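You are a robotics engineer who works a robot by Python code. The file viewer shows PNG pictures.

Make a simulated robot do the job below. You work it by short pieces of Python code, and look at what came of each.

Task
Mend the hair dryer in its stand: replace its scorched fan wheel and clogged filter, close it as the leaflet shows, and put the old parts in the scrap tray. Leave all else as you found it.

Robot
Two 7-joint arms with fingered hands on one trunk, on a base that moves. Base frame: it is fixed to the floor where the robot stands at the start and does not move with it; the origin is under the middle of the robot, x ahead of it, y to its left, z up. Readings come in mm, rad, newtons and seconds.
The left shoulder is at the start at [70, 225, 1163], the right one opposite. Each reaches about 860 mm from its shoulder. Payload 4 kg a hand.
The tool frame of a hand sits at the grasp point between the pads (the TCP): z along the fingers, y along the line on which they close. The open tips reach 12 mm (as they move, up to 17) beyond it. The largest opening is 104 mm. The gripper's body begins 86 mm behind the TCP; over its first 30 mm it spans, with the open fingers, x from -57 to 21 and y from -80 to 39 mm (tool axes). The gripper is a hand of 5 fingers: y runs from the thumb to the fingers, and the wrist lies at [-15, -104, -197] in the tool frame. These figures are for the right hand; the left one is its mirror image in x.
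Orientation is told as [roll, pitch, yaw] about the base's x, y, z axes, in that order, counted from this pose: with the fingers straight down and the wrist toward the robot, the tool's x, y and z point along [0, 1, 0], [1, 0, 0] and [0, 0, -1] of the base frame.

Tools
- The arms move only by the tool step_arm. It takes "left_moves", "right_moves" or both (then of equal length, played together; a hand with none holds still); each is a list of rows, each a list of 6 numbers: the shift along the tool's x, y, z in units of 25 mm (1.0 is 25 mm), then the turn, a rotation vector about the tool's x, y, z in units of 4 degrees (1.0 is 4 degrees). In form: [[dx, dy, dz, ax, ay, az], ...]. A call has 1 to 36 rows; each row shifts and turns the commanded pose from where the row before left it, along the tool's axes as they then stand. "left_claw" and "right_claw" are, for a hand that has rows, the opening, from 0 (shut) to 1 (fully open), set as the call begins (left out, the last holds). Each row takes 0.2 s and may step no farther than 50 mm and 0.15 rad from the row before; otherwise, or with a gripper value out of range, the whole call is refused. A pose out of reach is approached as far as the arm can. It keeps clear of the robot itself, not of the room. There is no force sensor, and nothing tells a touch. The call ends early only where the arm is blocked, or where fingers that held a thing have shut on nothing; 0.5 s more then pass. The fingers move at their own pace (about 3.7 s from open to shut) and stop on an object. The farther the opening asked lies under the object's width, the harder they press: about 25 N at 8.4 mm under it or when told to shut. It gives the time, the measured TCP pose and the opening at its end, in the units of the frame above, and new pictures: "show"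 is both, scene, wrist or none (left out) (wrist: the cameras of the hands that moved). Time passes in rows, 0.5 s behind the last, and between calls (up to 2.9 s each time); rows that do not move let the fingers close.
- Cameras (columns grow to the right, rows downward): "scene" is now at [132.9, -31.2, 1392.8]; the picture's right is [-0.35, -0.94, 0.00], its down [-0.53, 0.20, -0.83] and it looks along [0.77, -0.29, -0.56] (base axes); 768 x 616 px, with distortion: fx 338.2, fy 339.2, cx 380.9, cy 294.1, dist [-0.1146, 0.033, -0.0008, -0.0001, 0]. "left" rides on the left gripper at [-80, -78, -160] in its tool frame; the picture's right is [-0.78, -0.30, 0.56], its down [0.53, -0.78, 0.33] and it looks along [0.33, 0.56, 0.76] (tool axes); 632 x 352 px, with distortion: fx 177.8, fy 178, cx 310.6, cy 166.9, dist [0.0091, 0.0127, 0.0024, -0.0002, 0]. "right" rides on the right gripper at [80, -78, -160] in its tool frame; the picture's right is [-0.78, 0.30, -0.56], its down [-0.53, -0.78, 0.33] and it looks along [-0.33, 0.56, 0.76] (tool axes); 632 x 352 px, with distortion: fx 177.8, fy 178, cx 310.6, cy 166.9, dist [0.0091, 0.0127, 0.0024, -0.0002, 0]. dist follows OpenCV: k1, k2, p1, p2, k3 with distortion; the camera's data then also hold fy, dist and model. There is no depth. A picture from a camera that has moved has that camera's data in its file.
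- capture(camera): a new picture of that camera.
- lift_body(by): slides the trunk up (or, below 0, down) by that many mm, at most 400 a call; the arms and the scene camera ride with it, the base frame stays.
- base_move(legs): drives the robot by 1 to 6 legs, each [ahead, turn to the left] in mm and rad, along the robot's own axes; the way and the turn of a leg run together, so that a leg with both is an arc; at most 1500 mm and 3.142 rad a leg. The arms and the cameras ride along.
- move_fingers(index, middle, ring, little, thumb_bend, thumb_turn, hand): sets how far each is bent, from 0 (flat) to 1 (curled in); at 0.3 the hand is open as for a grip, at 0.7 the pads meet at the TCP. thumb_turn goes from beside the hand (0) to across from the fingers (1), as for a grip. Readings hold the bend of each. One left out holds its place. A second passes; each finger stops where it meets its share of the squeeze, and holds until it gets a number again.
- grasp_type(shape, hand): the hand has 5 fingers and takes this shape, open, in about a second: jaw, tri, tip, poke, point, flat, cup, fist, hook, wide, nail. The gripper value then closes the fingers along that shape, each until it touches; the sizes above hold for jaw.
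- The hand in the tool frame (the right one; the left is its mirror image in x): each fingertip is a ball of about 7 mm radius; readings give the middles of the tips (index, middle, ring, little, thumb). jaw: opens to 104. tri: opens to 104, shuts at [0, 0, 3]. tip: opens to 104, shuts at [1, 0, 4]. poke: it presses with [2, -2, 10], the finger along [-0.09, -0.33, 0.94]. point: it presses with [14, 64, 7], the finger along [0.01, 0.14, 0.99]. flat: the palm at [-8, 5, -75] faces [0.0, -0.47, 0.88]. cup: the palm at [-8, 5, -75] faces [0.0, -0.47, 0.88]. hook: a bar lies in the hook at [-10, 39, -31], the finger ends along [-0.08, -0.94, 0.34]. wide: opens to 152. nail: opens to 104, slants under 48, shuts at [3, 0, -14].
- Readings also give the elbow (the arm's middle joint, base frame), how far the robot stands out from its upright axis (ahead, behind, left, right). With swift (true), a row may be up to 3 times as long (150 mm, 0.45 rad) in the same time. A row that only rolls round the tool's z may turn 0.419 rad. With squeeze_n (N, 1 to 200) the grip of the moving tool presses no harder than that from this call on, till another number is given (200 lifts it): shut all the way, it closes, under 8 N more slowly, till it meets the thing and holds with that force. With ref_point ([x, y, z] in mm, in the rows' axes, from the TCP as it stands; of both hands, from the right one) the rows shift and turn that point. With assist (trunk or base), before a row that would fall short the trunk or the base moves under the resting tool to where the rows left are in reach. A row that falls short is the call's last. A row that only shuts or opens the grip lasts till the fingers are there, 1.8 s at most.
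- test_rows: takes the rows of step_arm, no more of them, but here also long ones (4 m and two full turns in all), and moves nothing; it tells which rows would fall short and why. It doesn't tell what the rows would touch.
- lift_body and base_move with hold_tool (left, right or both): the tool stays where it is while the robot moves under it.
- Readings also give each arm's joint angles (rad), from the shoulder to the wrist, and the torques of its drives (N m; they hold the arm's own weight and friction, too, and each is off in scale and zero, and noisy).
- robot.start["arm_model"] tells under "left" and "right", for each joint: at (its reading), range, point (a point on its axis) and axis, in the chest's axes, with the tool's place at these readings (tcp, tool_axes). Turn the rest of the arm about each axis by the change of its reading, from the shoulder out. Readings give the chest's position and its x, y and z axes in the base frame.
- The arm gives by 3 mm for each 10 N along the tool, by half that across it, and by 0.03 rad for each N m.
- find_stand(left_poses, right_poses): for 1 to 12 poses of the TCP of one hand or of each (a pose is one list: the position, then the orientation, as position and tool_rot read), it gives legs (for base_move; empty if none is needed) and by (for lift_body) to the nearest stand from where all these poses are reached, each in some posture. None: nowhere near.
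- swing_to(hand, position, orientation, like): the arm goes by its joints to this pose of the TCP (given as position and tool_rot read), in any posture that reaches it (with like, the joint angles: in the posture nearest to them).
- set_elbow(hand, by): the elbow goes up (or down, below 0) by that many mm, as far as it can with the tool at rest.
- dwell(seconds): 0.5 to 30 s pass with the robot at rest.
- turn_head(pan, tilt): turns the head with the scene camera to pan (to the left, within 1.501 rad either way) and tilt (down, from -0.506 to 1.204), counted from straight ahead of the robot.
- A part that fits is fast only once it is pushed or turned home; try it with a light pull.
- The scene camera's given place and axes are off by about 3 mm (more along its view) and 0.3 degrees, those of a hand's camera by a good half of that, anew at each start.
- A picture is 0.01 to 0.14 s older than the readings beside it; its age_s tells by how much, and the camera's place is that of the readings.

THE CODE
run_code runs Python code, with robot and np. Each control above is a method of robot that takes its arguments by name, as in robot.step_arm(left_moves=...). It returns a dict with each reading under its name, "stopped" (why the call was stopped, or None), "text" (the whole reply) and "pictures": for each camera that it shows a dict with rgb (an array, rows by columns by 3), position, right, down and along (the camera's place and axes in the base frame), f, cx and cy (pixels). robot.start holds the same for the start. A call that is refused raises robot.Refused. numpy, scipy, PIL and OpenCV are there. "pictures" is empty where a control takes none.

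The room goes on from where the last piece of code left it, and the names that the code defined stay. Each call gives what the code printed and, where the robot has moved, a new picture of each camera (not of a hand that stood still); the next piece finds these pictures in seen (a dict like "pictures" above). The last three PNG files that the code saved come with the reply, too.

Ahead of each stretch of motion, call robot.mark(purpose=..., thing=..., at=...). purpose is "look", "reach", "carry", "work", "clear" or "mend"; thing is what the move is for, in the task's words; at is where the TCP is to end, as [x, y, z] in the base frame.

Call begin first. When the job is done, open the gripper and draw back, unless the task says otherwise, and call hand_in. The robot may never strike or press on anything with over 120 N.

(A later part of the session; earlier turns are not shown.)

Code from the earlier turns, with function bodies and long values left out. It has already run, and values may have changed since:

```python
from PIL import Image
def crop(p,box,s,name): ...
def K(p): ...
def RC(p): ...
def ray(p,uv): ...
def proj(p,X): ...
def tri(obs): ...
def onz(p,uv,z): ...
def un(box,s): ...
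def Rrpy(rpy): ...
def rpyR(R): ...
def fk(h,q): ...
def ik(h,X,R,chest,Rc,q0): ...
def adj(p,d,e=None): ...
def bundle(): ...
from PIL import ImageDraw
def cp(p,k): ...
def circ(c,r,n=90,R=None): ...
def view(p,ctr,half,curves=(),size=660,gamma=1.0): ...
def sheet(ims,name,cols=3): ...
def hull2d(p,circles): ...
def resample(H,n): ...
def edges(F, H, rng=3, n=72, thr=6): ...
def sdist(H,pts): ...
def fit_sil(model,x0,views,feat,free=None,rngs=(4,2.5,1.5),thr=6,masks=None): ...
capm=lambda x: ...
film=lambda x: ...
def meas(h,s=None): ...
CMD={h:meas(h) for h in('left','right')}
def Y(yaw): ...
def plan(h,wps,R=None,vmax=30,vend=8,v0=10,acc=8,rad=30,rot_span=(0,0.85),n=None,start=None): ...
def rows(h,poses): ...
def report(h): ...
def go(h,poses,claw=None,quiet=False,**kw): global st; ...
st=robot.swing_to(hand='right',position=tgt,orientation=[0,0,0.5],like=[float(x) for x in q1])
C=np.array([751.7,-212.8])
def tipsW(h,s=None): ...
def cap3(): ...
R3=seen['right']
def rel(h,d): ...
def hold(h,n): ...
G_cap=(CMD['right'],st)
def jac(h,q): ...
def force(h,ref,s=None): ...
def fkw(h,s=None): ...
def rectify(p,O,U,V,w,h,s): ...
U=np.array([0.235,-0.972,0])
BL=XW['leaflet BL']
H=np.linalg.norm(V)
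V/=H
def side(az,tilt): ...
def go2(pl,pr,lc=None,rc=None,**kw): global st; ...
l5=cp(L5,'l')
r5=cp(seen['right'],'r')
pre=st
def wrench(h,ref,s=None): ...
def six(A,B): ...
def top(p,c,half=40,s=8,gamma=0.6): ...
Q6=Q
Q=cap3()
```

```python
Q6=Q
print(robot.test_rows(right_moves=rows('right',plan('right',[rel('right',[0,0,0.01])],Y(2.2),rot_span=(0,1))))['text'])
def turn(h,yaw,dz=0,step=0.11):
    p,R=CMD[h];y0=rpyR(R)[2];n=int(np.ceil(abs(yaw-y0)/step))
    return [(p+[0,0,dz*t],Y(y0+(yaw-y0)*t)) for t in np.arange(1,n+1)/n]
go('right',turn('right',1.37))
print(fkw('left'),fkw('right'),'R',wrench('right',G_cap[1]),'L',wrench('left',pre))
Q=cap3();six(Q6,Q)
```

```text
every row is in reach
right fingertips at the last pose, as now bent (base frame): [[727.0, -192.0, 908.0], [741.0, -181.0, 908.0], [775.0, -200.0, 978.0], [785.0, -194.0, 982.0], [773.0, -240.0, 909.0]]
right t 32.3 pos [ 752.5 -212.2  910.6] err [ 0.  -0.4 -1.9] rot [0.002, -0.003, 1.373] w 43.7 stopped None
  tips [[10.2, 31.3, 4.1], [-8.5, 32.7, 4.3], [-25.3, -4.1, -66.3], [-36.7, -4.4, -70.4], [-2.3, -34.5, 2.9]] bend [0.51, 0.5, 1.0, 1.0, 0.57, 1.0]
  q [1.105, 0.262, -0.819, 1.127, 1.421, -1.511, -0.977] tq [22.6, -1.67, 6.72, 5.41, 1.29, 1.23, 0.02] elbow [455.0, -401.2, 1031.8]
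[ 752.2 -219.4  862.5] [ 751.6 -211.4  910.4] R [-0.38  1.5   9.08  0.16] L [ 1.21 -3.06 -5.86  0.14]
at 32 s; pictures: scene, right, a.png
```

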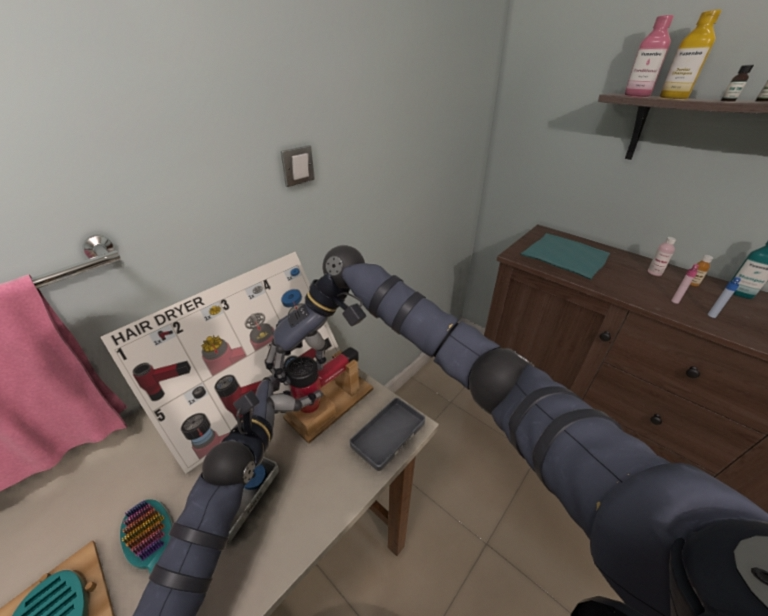

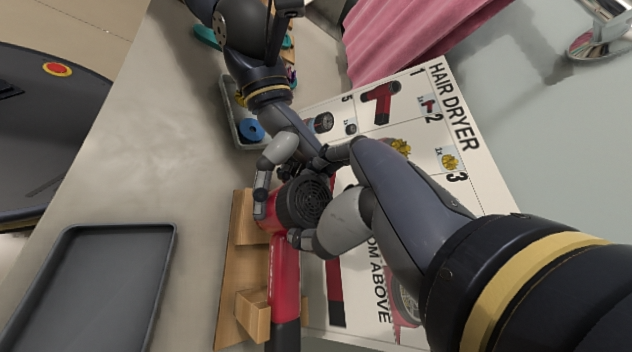

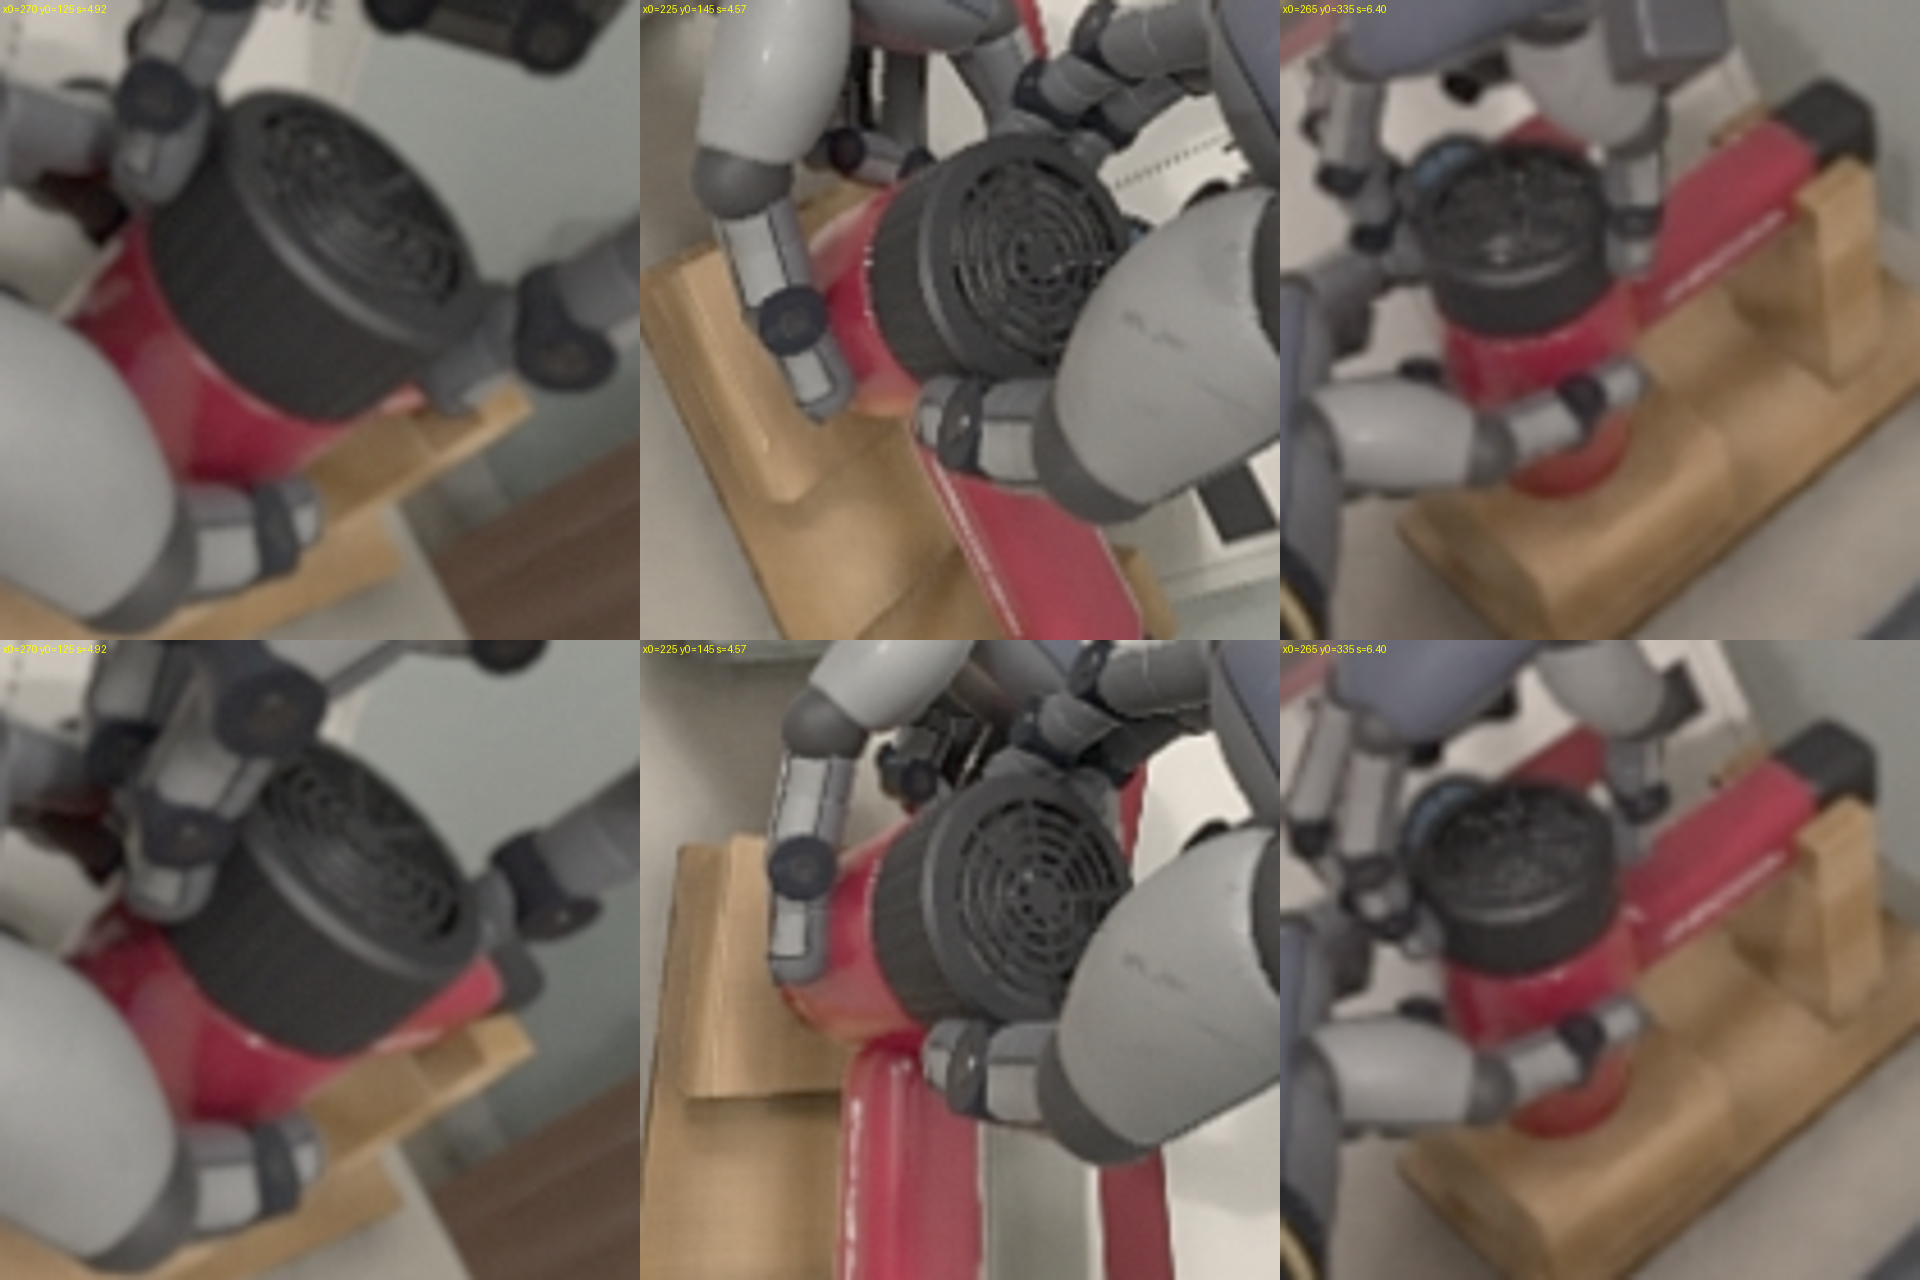

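```python
Q6=Q
go('right',turn('right',2.2,step=0.14))
print(fkw('left'),fkw('right'),'R',wrench('right',G_cap[1]),'L',wrench('left',pre),st['chest position'])
Q=cap3();six(Q6,Q)
```

```text
right t 33.8 pos [ 752.6 -212.1  910.6] err [ 0.1 -0.3 -1.9] rot [-0.003, -0.006, 2.197] w 44.2 stopped None
  tips [[10.2, 31.3, 4.1], [-8.5, 32.0, 3.9], [-25.3, -4.1, -66.3], [-36.7, -4.4, -70.4], [0.8, -35.9, 3.1]] bend [0.51, 0.5, 1.0, 1.0, 0.55, 1.0]
  q [1.396, -0.089, -0.932, 0.29, 1.473, -1.902, -2.033] tq [23.44, -2.57, 2.6, 4.98, 1.42, -0.76, 0.11] elbow [514.9, -293.8, 1117.2]
[ 752.2 -219.5  863.4] [ 751.6 -212.2  910.5] R [-4.69  1.13 11.45  0.23] L [ 1.45 -3.39 -5.09  0.36] [179.0, -22.8, 1163.7]
at 34 s; pictures: scene, right, a.png
```

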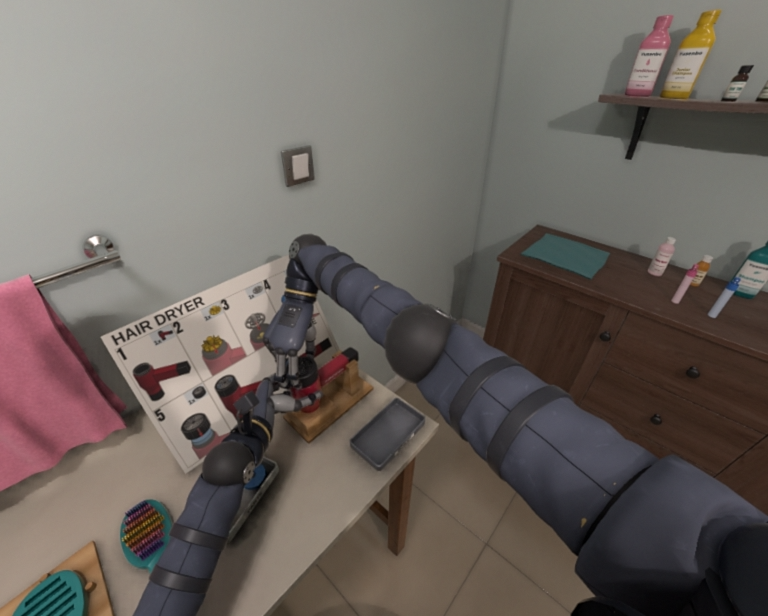

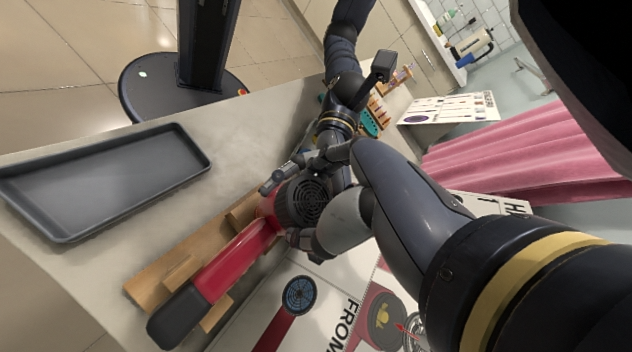

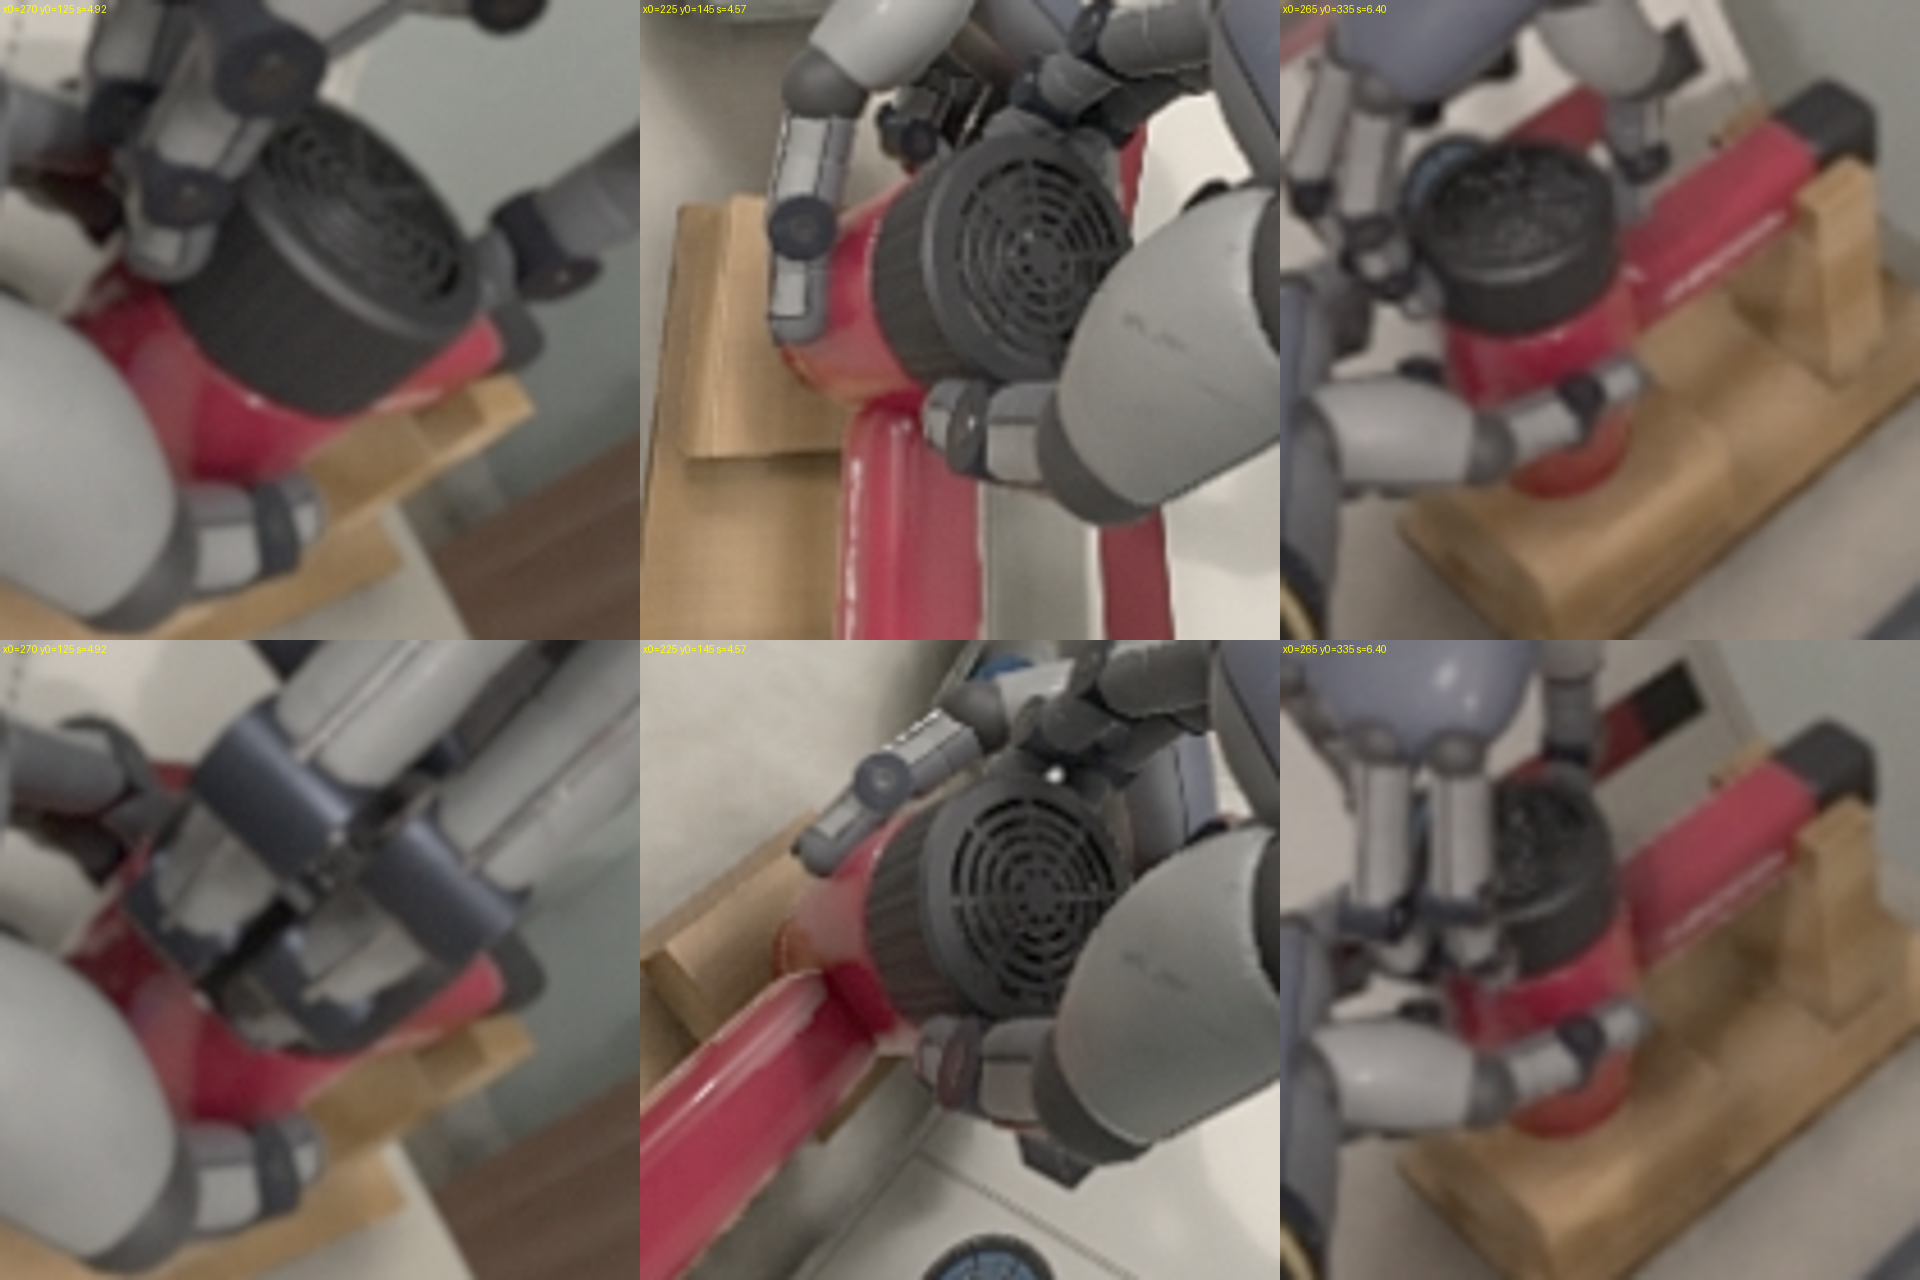

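```python
print(st['text'][st['text'].find('right joints allow'):][:80])
print(robot.test_rows(right_moves=rows('right',turn('right',-0.9,step=0.2)))['text'])
```

```text
right joints allow a turn about the tool's z of: [4.538, 0.0]
trunk travel left 
every row is in reach
right fingertips at the last pose, as now bent (base frame): [[780.0, -230.0, 908.0], [766.0, -242.0, 908.0], [731.0, -224.0, 978.0], [720.0, -231.0, 982.0], [731.0, -184.0, 909.0]]
at 34 s; pictures: scene
```

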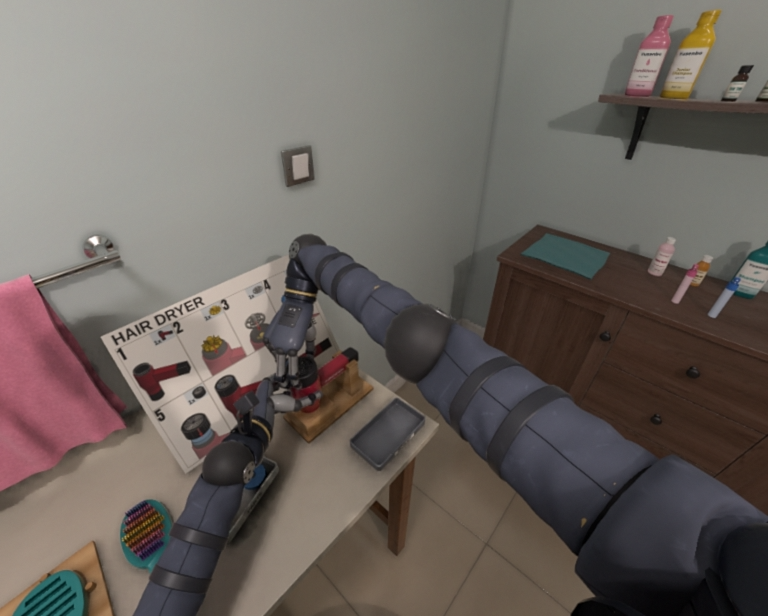

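```python
def turn(h,yaw,dz=0,step=0.11,start=None):
    p,R=CMD[h] if start is None else start;y0=rpyR(R)[2];n=1
    def prof(n): i=np.arange(n);return np.minimum(step,np.minimum(0.07*(i+1),0.07*(n-i)))
    while prof(n).sum()<abs(yaw-y0): n+=1
    return [(p+[0,0,dz*t],Y(y0+(yaw-y0)*t)) for t in np.cumsum(prof(n))/prof(n).sum()]
turned=1.7
p_=(rel('right',[0,0,-3]),CMD['right'][1])
go2(plan('left',[rel('left',[0,0,-1])]),[p_]*3+turn('right',-0.8,step=0.24,start=p_),rc=0.7)
print(fkw('left'),fkw('right'),'L',wrench('left',pre),st['chest position'])
Q6=Q;Q=cap3();six(Q6,Q)
```

```text
left t 37.9 pos [ 752.7 -219.   862. ] err [0.3 0.5 2.1] rot [-1.222, -0.012, 0.084] w 46.1 stopped None
  tips [[-9.6, 31.3, 4.3], [8.0, 32.5, 3.7], [24.7, -3.9, -66.1], [36.9, -6.6, -69.7], [-3.3, -33.4, 3.5]] bend [0.52, 0.51, 1.0, 1.0, 0.55, 0.98]
  q [0.298, 0.124, -0.538, 1.639, 0.253, -0.529, 1.358] tq [8.88, -1.26, 1.25, 5.05, -0.33, 0.25, 0.11] elbow [421.7, 179.5, 855.3]
right t 37.9 pos [ 752.  -211.2  910.3] err [-0.5  0.6  0.8] rot [0.002, -0.001, -0.797] w 76.0 stopped None
  tips [[9.0, 43.1, 4.0], [-7.5, 43.6, 5.4], [-24.3, -6.9, -56.1], [-36.0, -7.8, -62.2], [1.1, -45.8, 3.2]] bend [0.42, 0.42, 0.95, 0.96, 0.41, 0.99]
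  q [1.115, 0.176, -1.126, 1.508, 0.4, -1.881, 1.494] tq [15.97, -1.34, 4.93, 3.54, -0.41, 0.18, -0.02] elbow [468.1, -367.9, 1025.2]
[ 752.  -219.3  862.1] [ 751.7 -210.6  909.9] L [ 0.22 -2.83 -4.81  0.77] [178.6, -22.5, 1161.8]
at 38 s; pictures: scene, right, a.png
```

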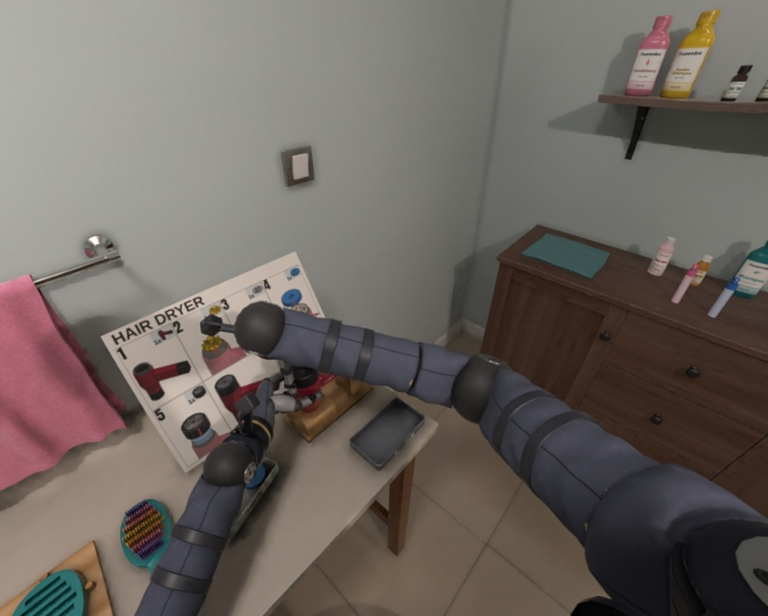

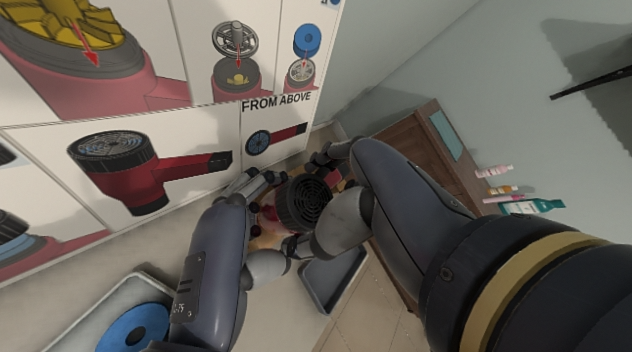

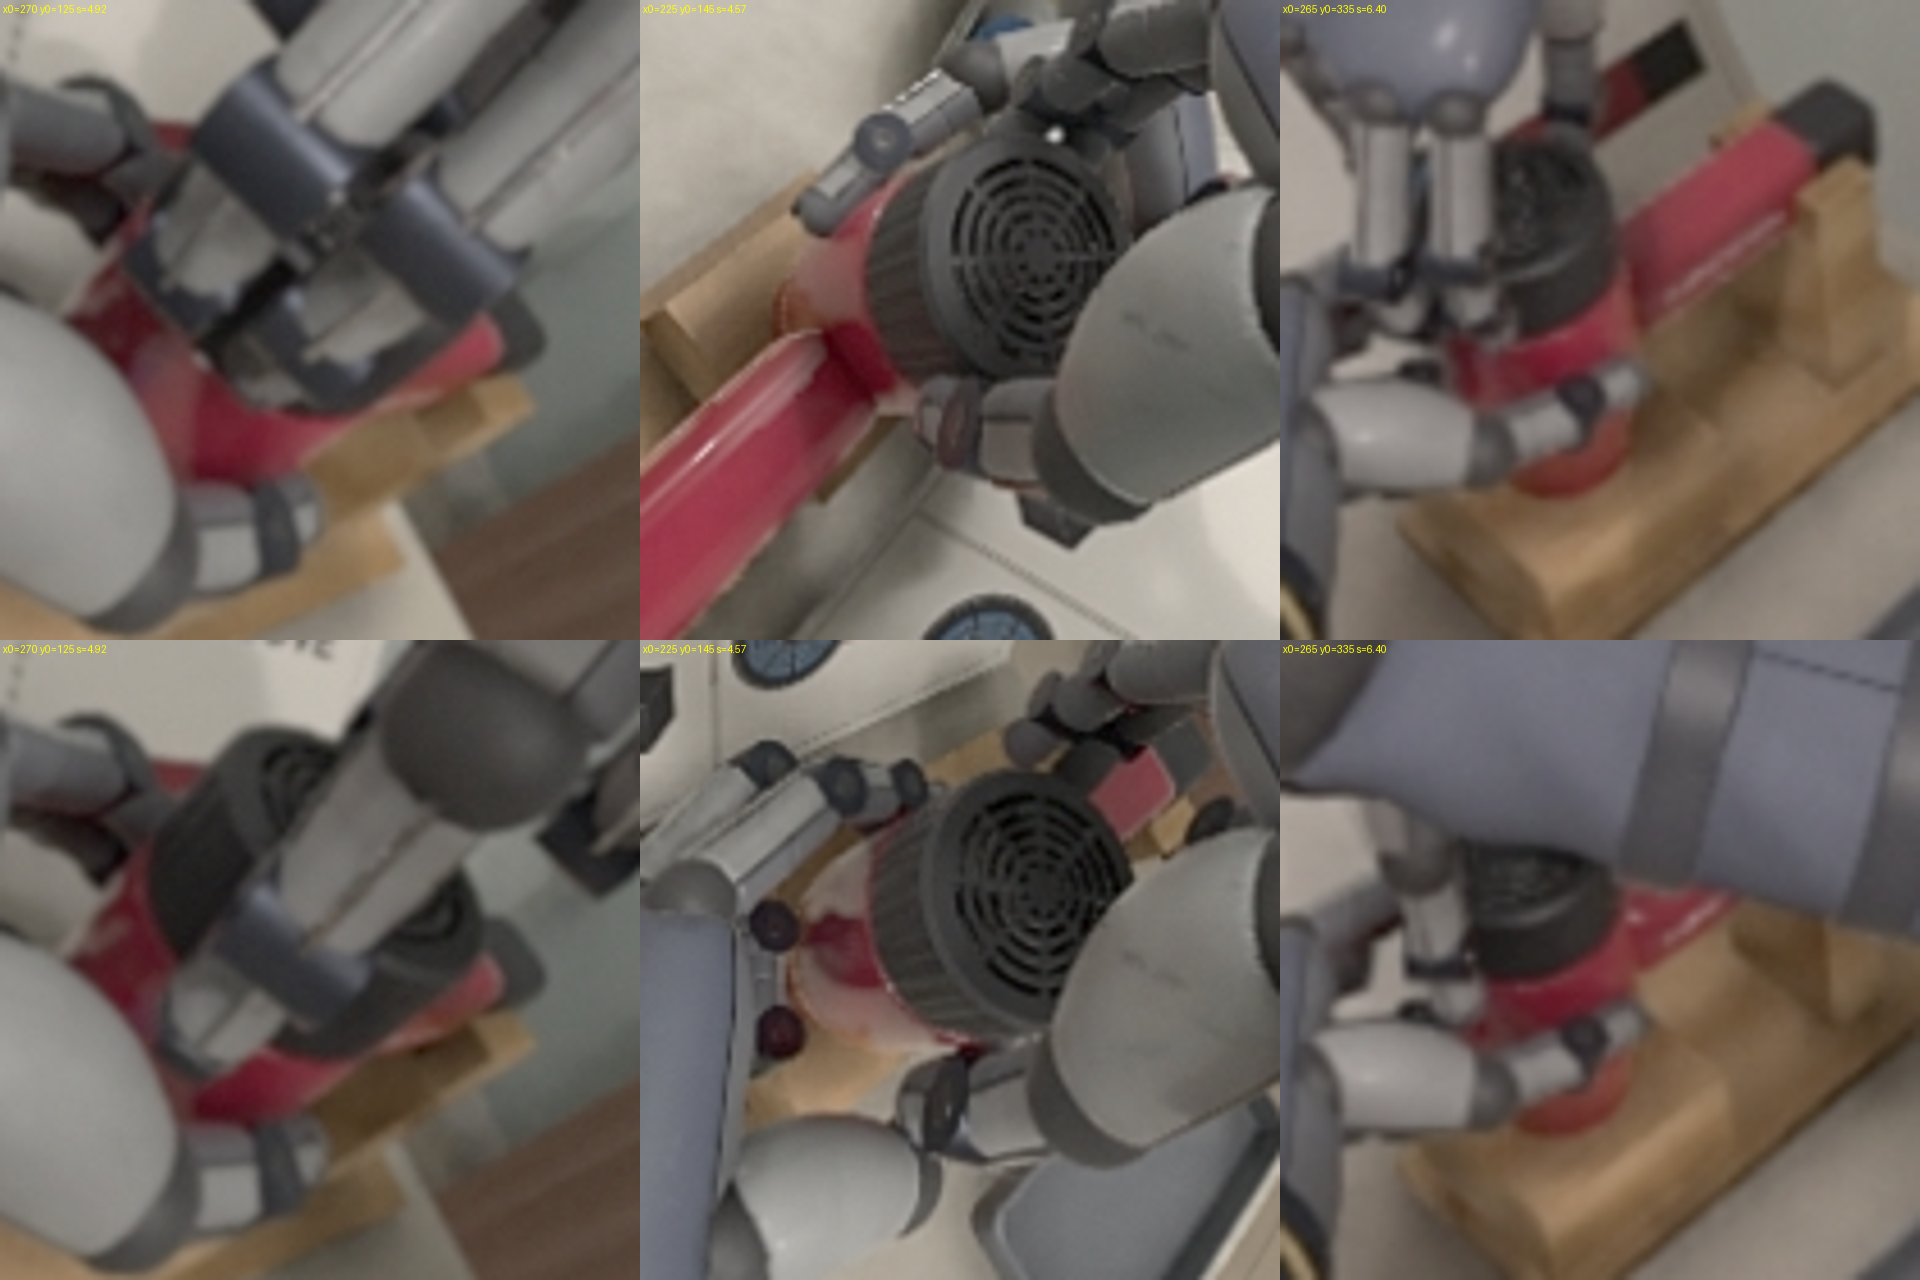

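```python
r7=cp(Q['right'],'r');l7=cp(Q['left'],'l')
rectify(r7,BL-V*H+U*110+V*50,U,V,310,120,6).save('b.png')
x_,_=fit_sil(lambda x:capm([x[0],x[1],x[2],x[2]-24.86,29.7]),[*C,919],[r7,l7],lambda I:I[...,0],rngs=(2.5,1.5))
x6,_=fit_sil(lambda x:capm([x[0],x[1],x[2],x[2]-24.86,29.7]),[*C,918],[r5,l5],lambda I:I[...,0],rngs=(2.5,1.5))
cv=capm([*x_,x_[2]-24.86,29.7])
sheet([view(l7,[*C,905],50,cv,640,0.6),view(r7,[*C,905],50,cv,640,0.6),top(r7,x_)],'a.png')
```

```text
fit [ 750.45 -210.95  919.79] n [41, 48] med 0.36
fit [ 751.02 -212.51  917.95] n [44, 57] med 0.16
at 38 s; pictures: b.png, a.png
```

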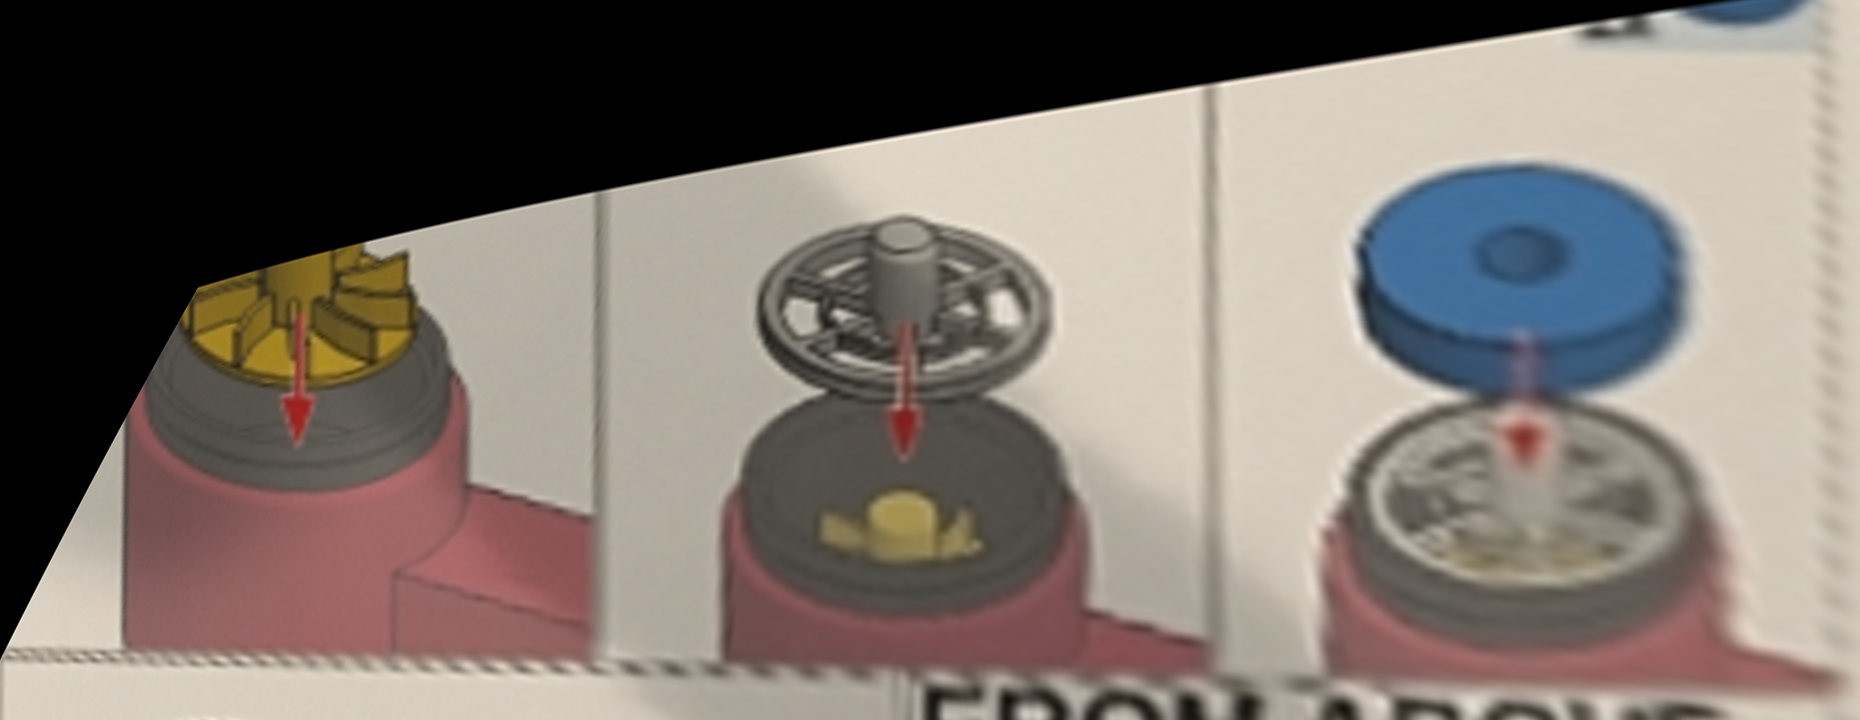

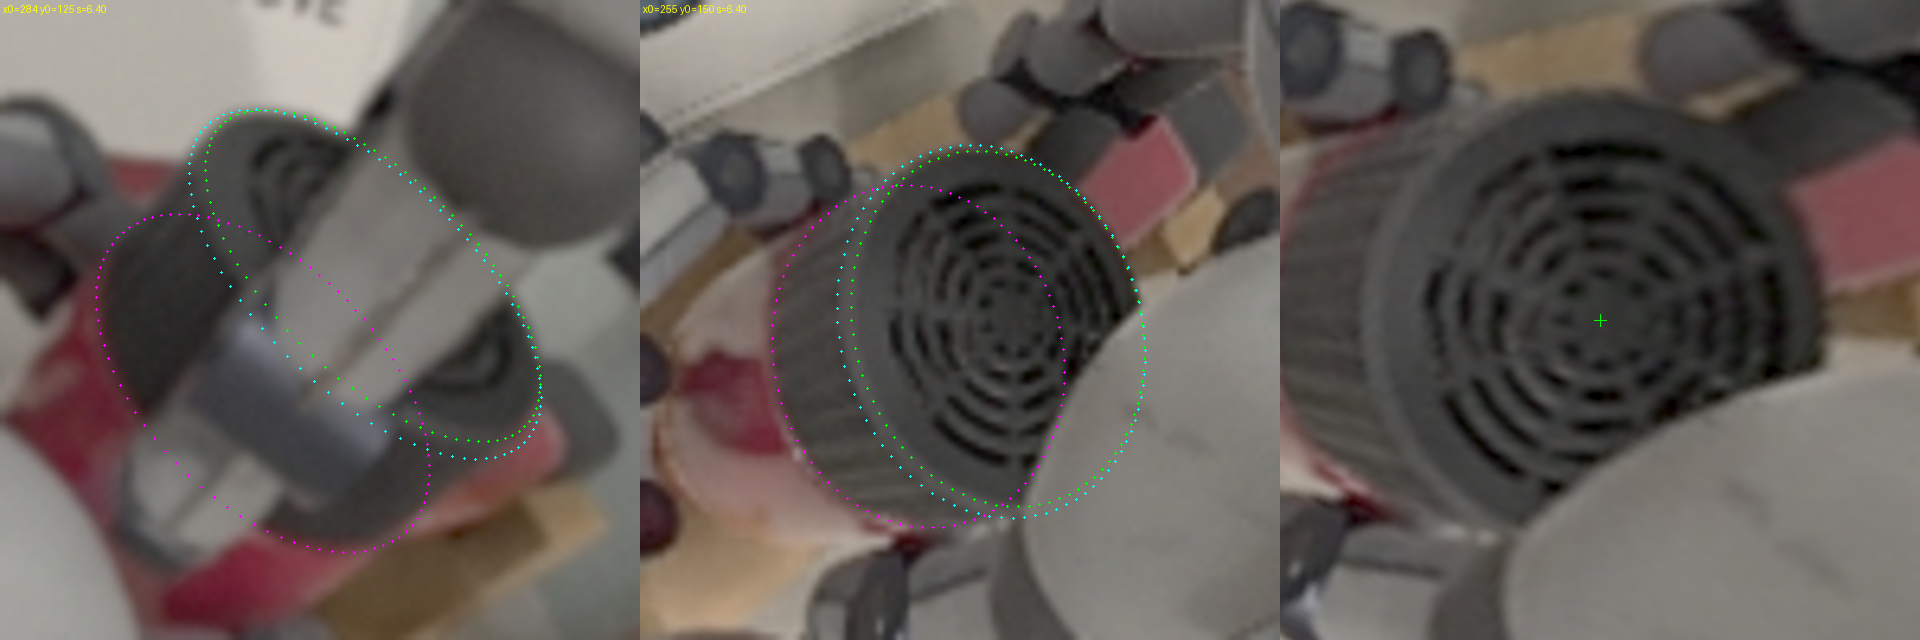

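```python
p_=(np.array([752.2,-212.0,909.5]),CMD['right'][1])
go('right',[p_]*6+turn('right',0.7,dz=5,step=0.2,start=p_),claw=0.0,squeeze_n=25)
turned+=1.5
print(fkw('left'),fkw('right'),'R',wrench('right',G_cap[1]),'L',wrench('left',pre))
Q6=Q;Q=cap3();six(Q6,Q)
```

```text
right t 42.7 pos [ 751.6 -211.9  912.7] err [-0.6  0.1 -1.8] rot [0.003, 0.0, 0.698] w 46.4 stopped None
  tips [[9.2, 33.0, 3.7], [-10.3, 33.6, 3.8], [-24.7, -3.5, -65.2], [-36.9, -6.5, -71.1], [-0.1, -34.0, 1.8]] bend [0.5, 0.5, 1.0, 1.0, 0.55, 1.0]
  q [1.154, 0.475, -1.108, 1.499, 1.215, -1.143, -0.059] tq [20.94, 0.14, 9.22, 3.34, -0.17, 1.84, 0.09] elbow [429.9, -456.9, 1049.5]
[ 752.7 -219.1  861.5] [ 751.5 -211.3  911.6] R [ 1.76 -1.45  8.85 -0.1 ] L [-2.44 -0.09 -4.55  0.65]
at 43 s; pictures: scene, right, a.png
```

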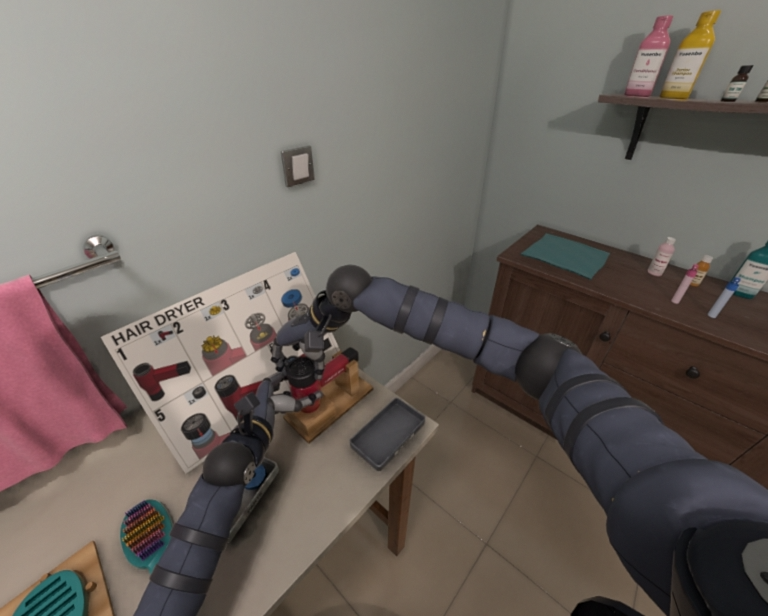

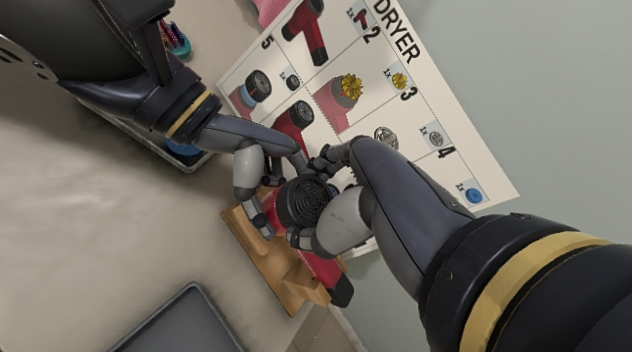

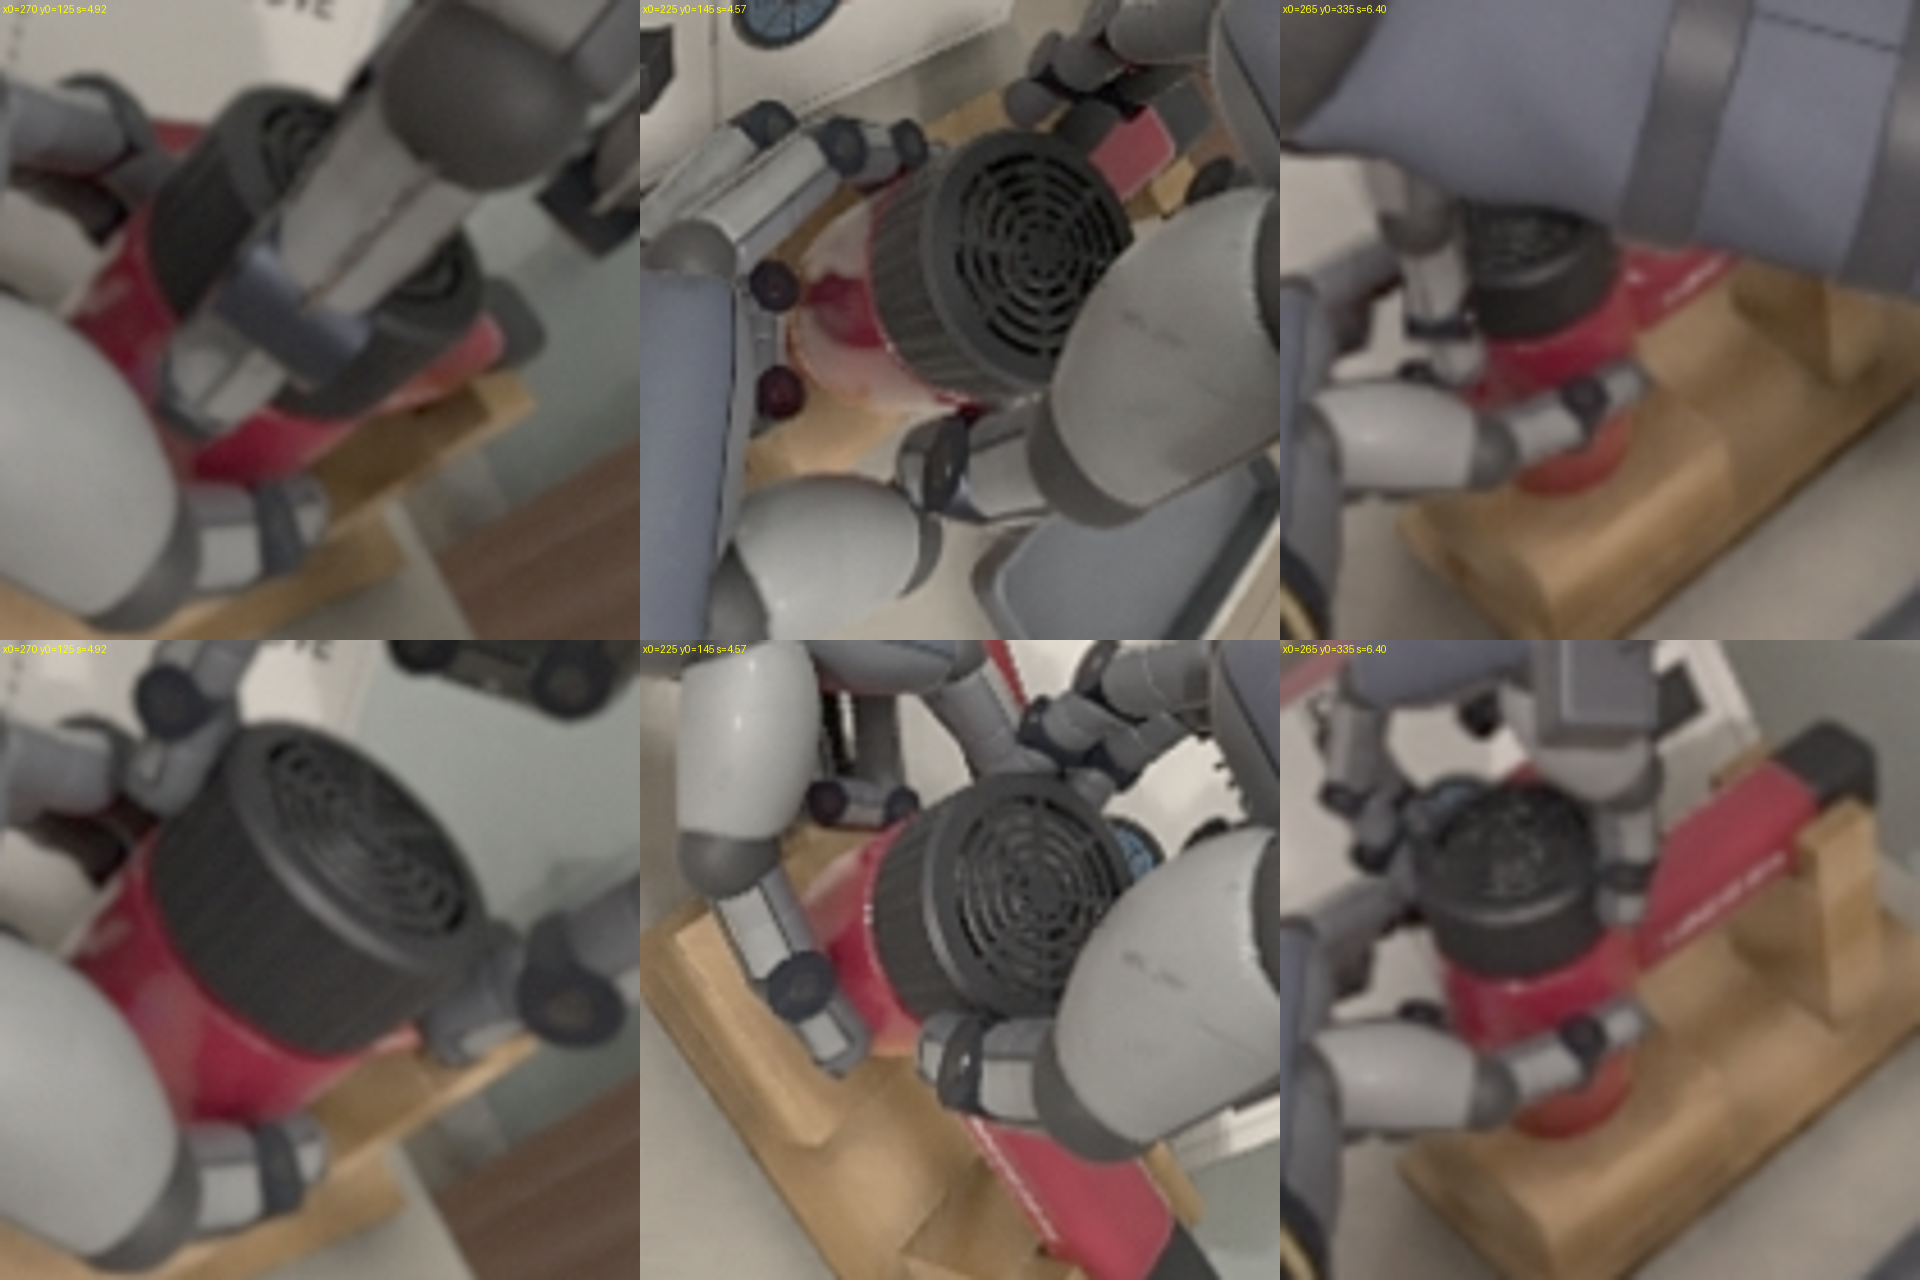

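```python
go('right',turn('right',2.1,dz=1,step=0.2))
turned+=1.4
print(np.degrees(turned),fkw('left'),fkw('right'),'R',wrench('right',G_cap[1]),'L',wrench('left',pre))
Q6=Q;Q=cap3();six(Q6,Q)
```

```text
right t 45.2 pos [ 751.7 -212.3  912.5] err [-0.5 -0.3 -3. ] rot [0.001, 0.001, 2.098] w 45.7 stopped None
  tips [[10.4, 32.0, 3.7], [-8.6, 32.7, 3.8], [-24.7, -3.5, -65.2], [-36.9, -6.5, -71.1], [0.1, -34.8, 3.3]] bend [0.51, 0.51, 1.0, 1.0, 0.55, 1.0]
  q [1.375, 0.012, -1.094, 0.48, 1.677, -1.82, -1.85] tq [23.16, -2.92, 4.18, 3.99, 1.64, -0.55, 0.11] elbow [505.9, -325.9, 1108.2]
263.56058576017864 [ 752.6 -219.   862.3] [ 751.3 -211.2  911.4] R [-4.91  1.64 10.38  0.19] L [ 0.03 -3.56 -6.09  0.84]
at 45 s; pictures: scene, right, a.png
```

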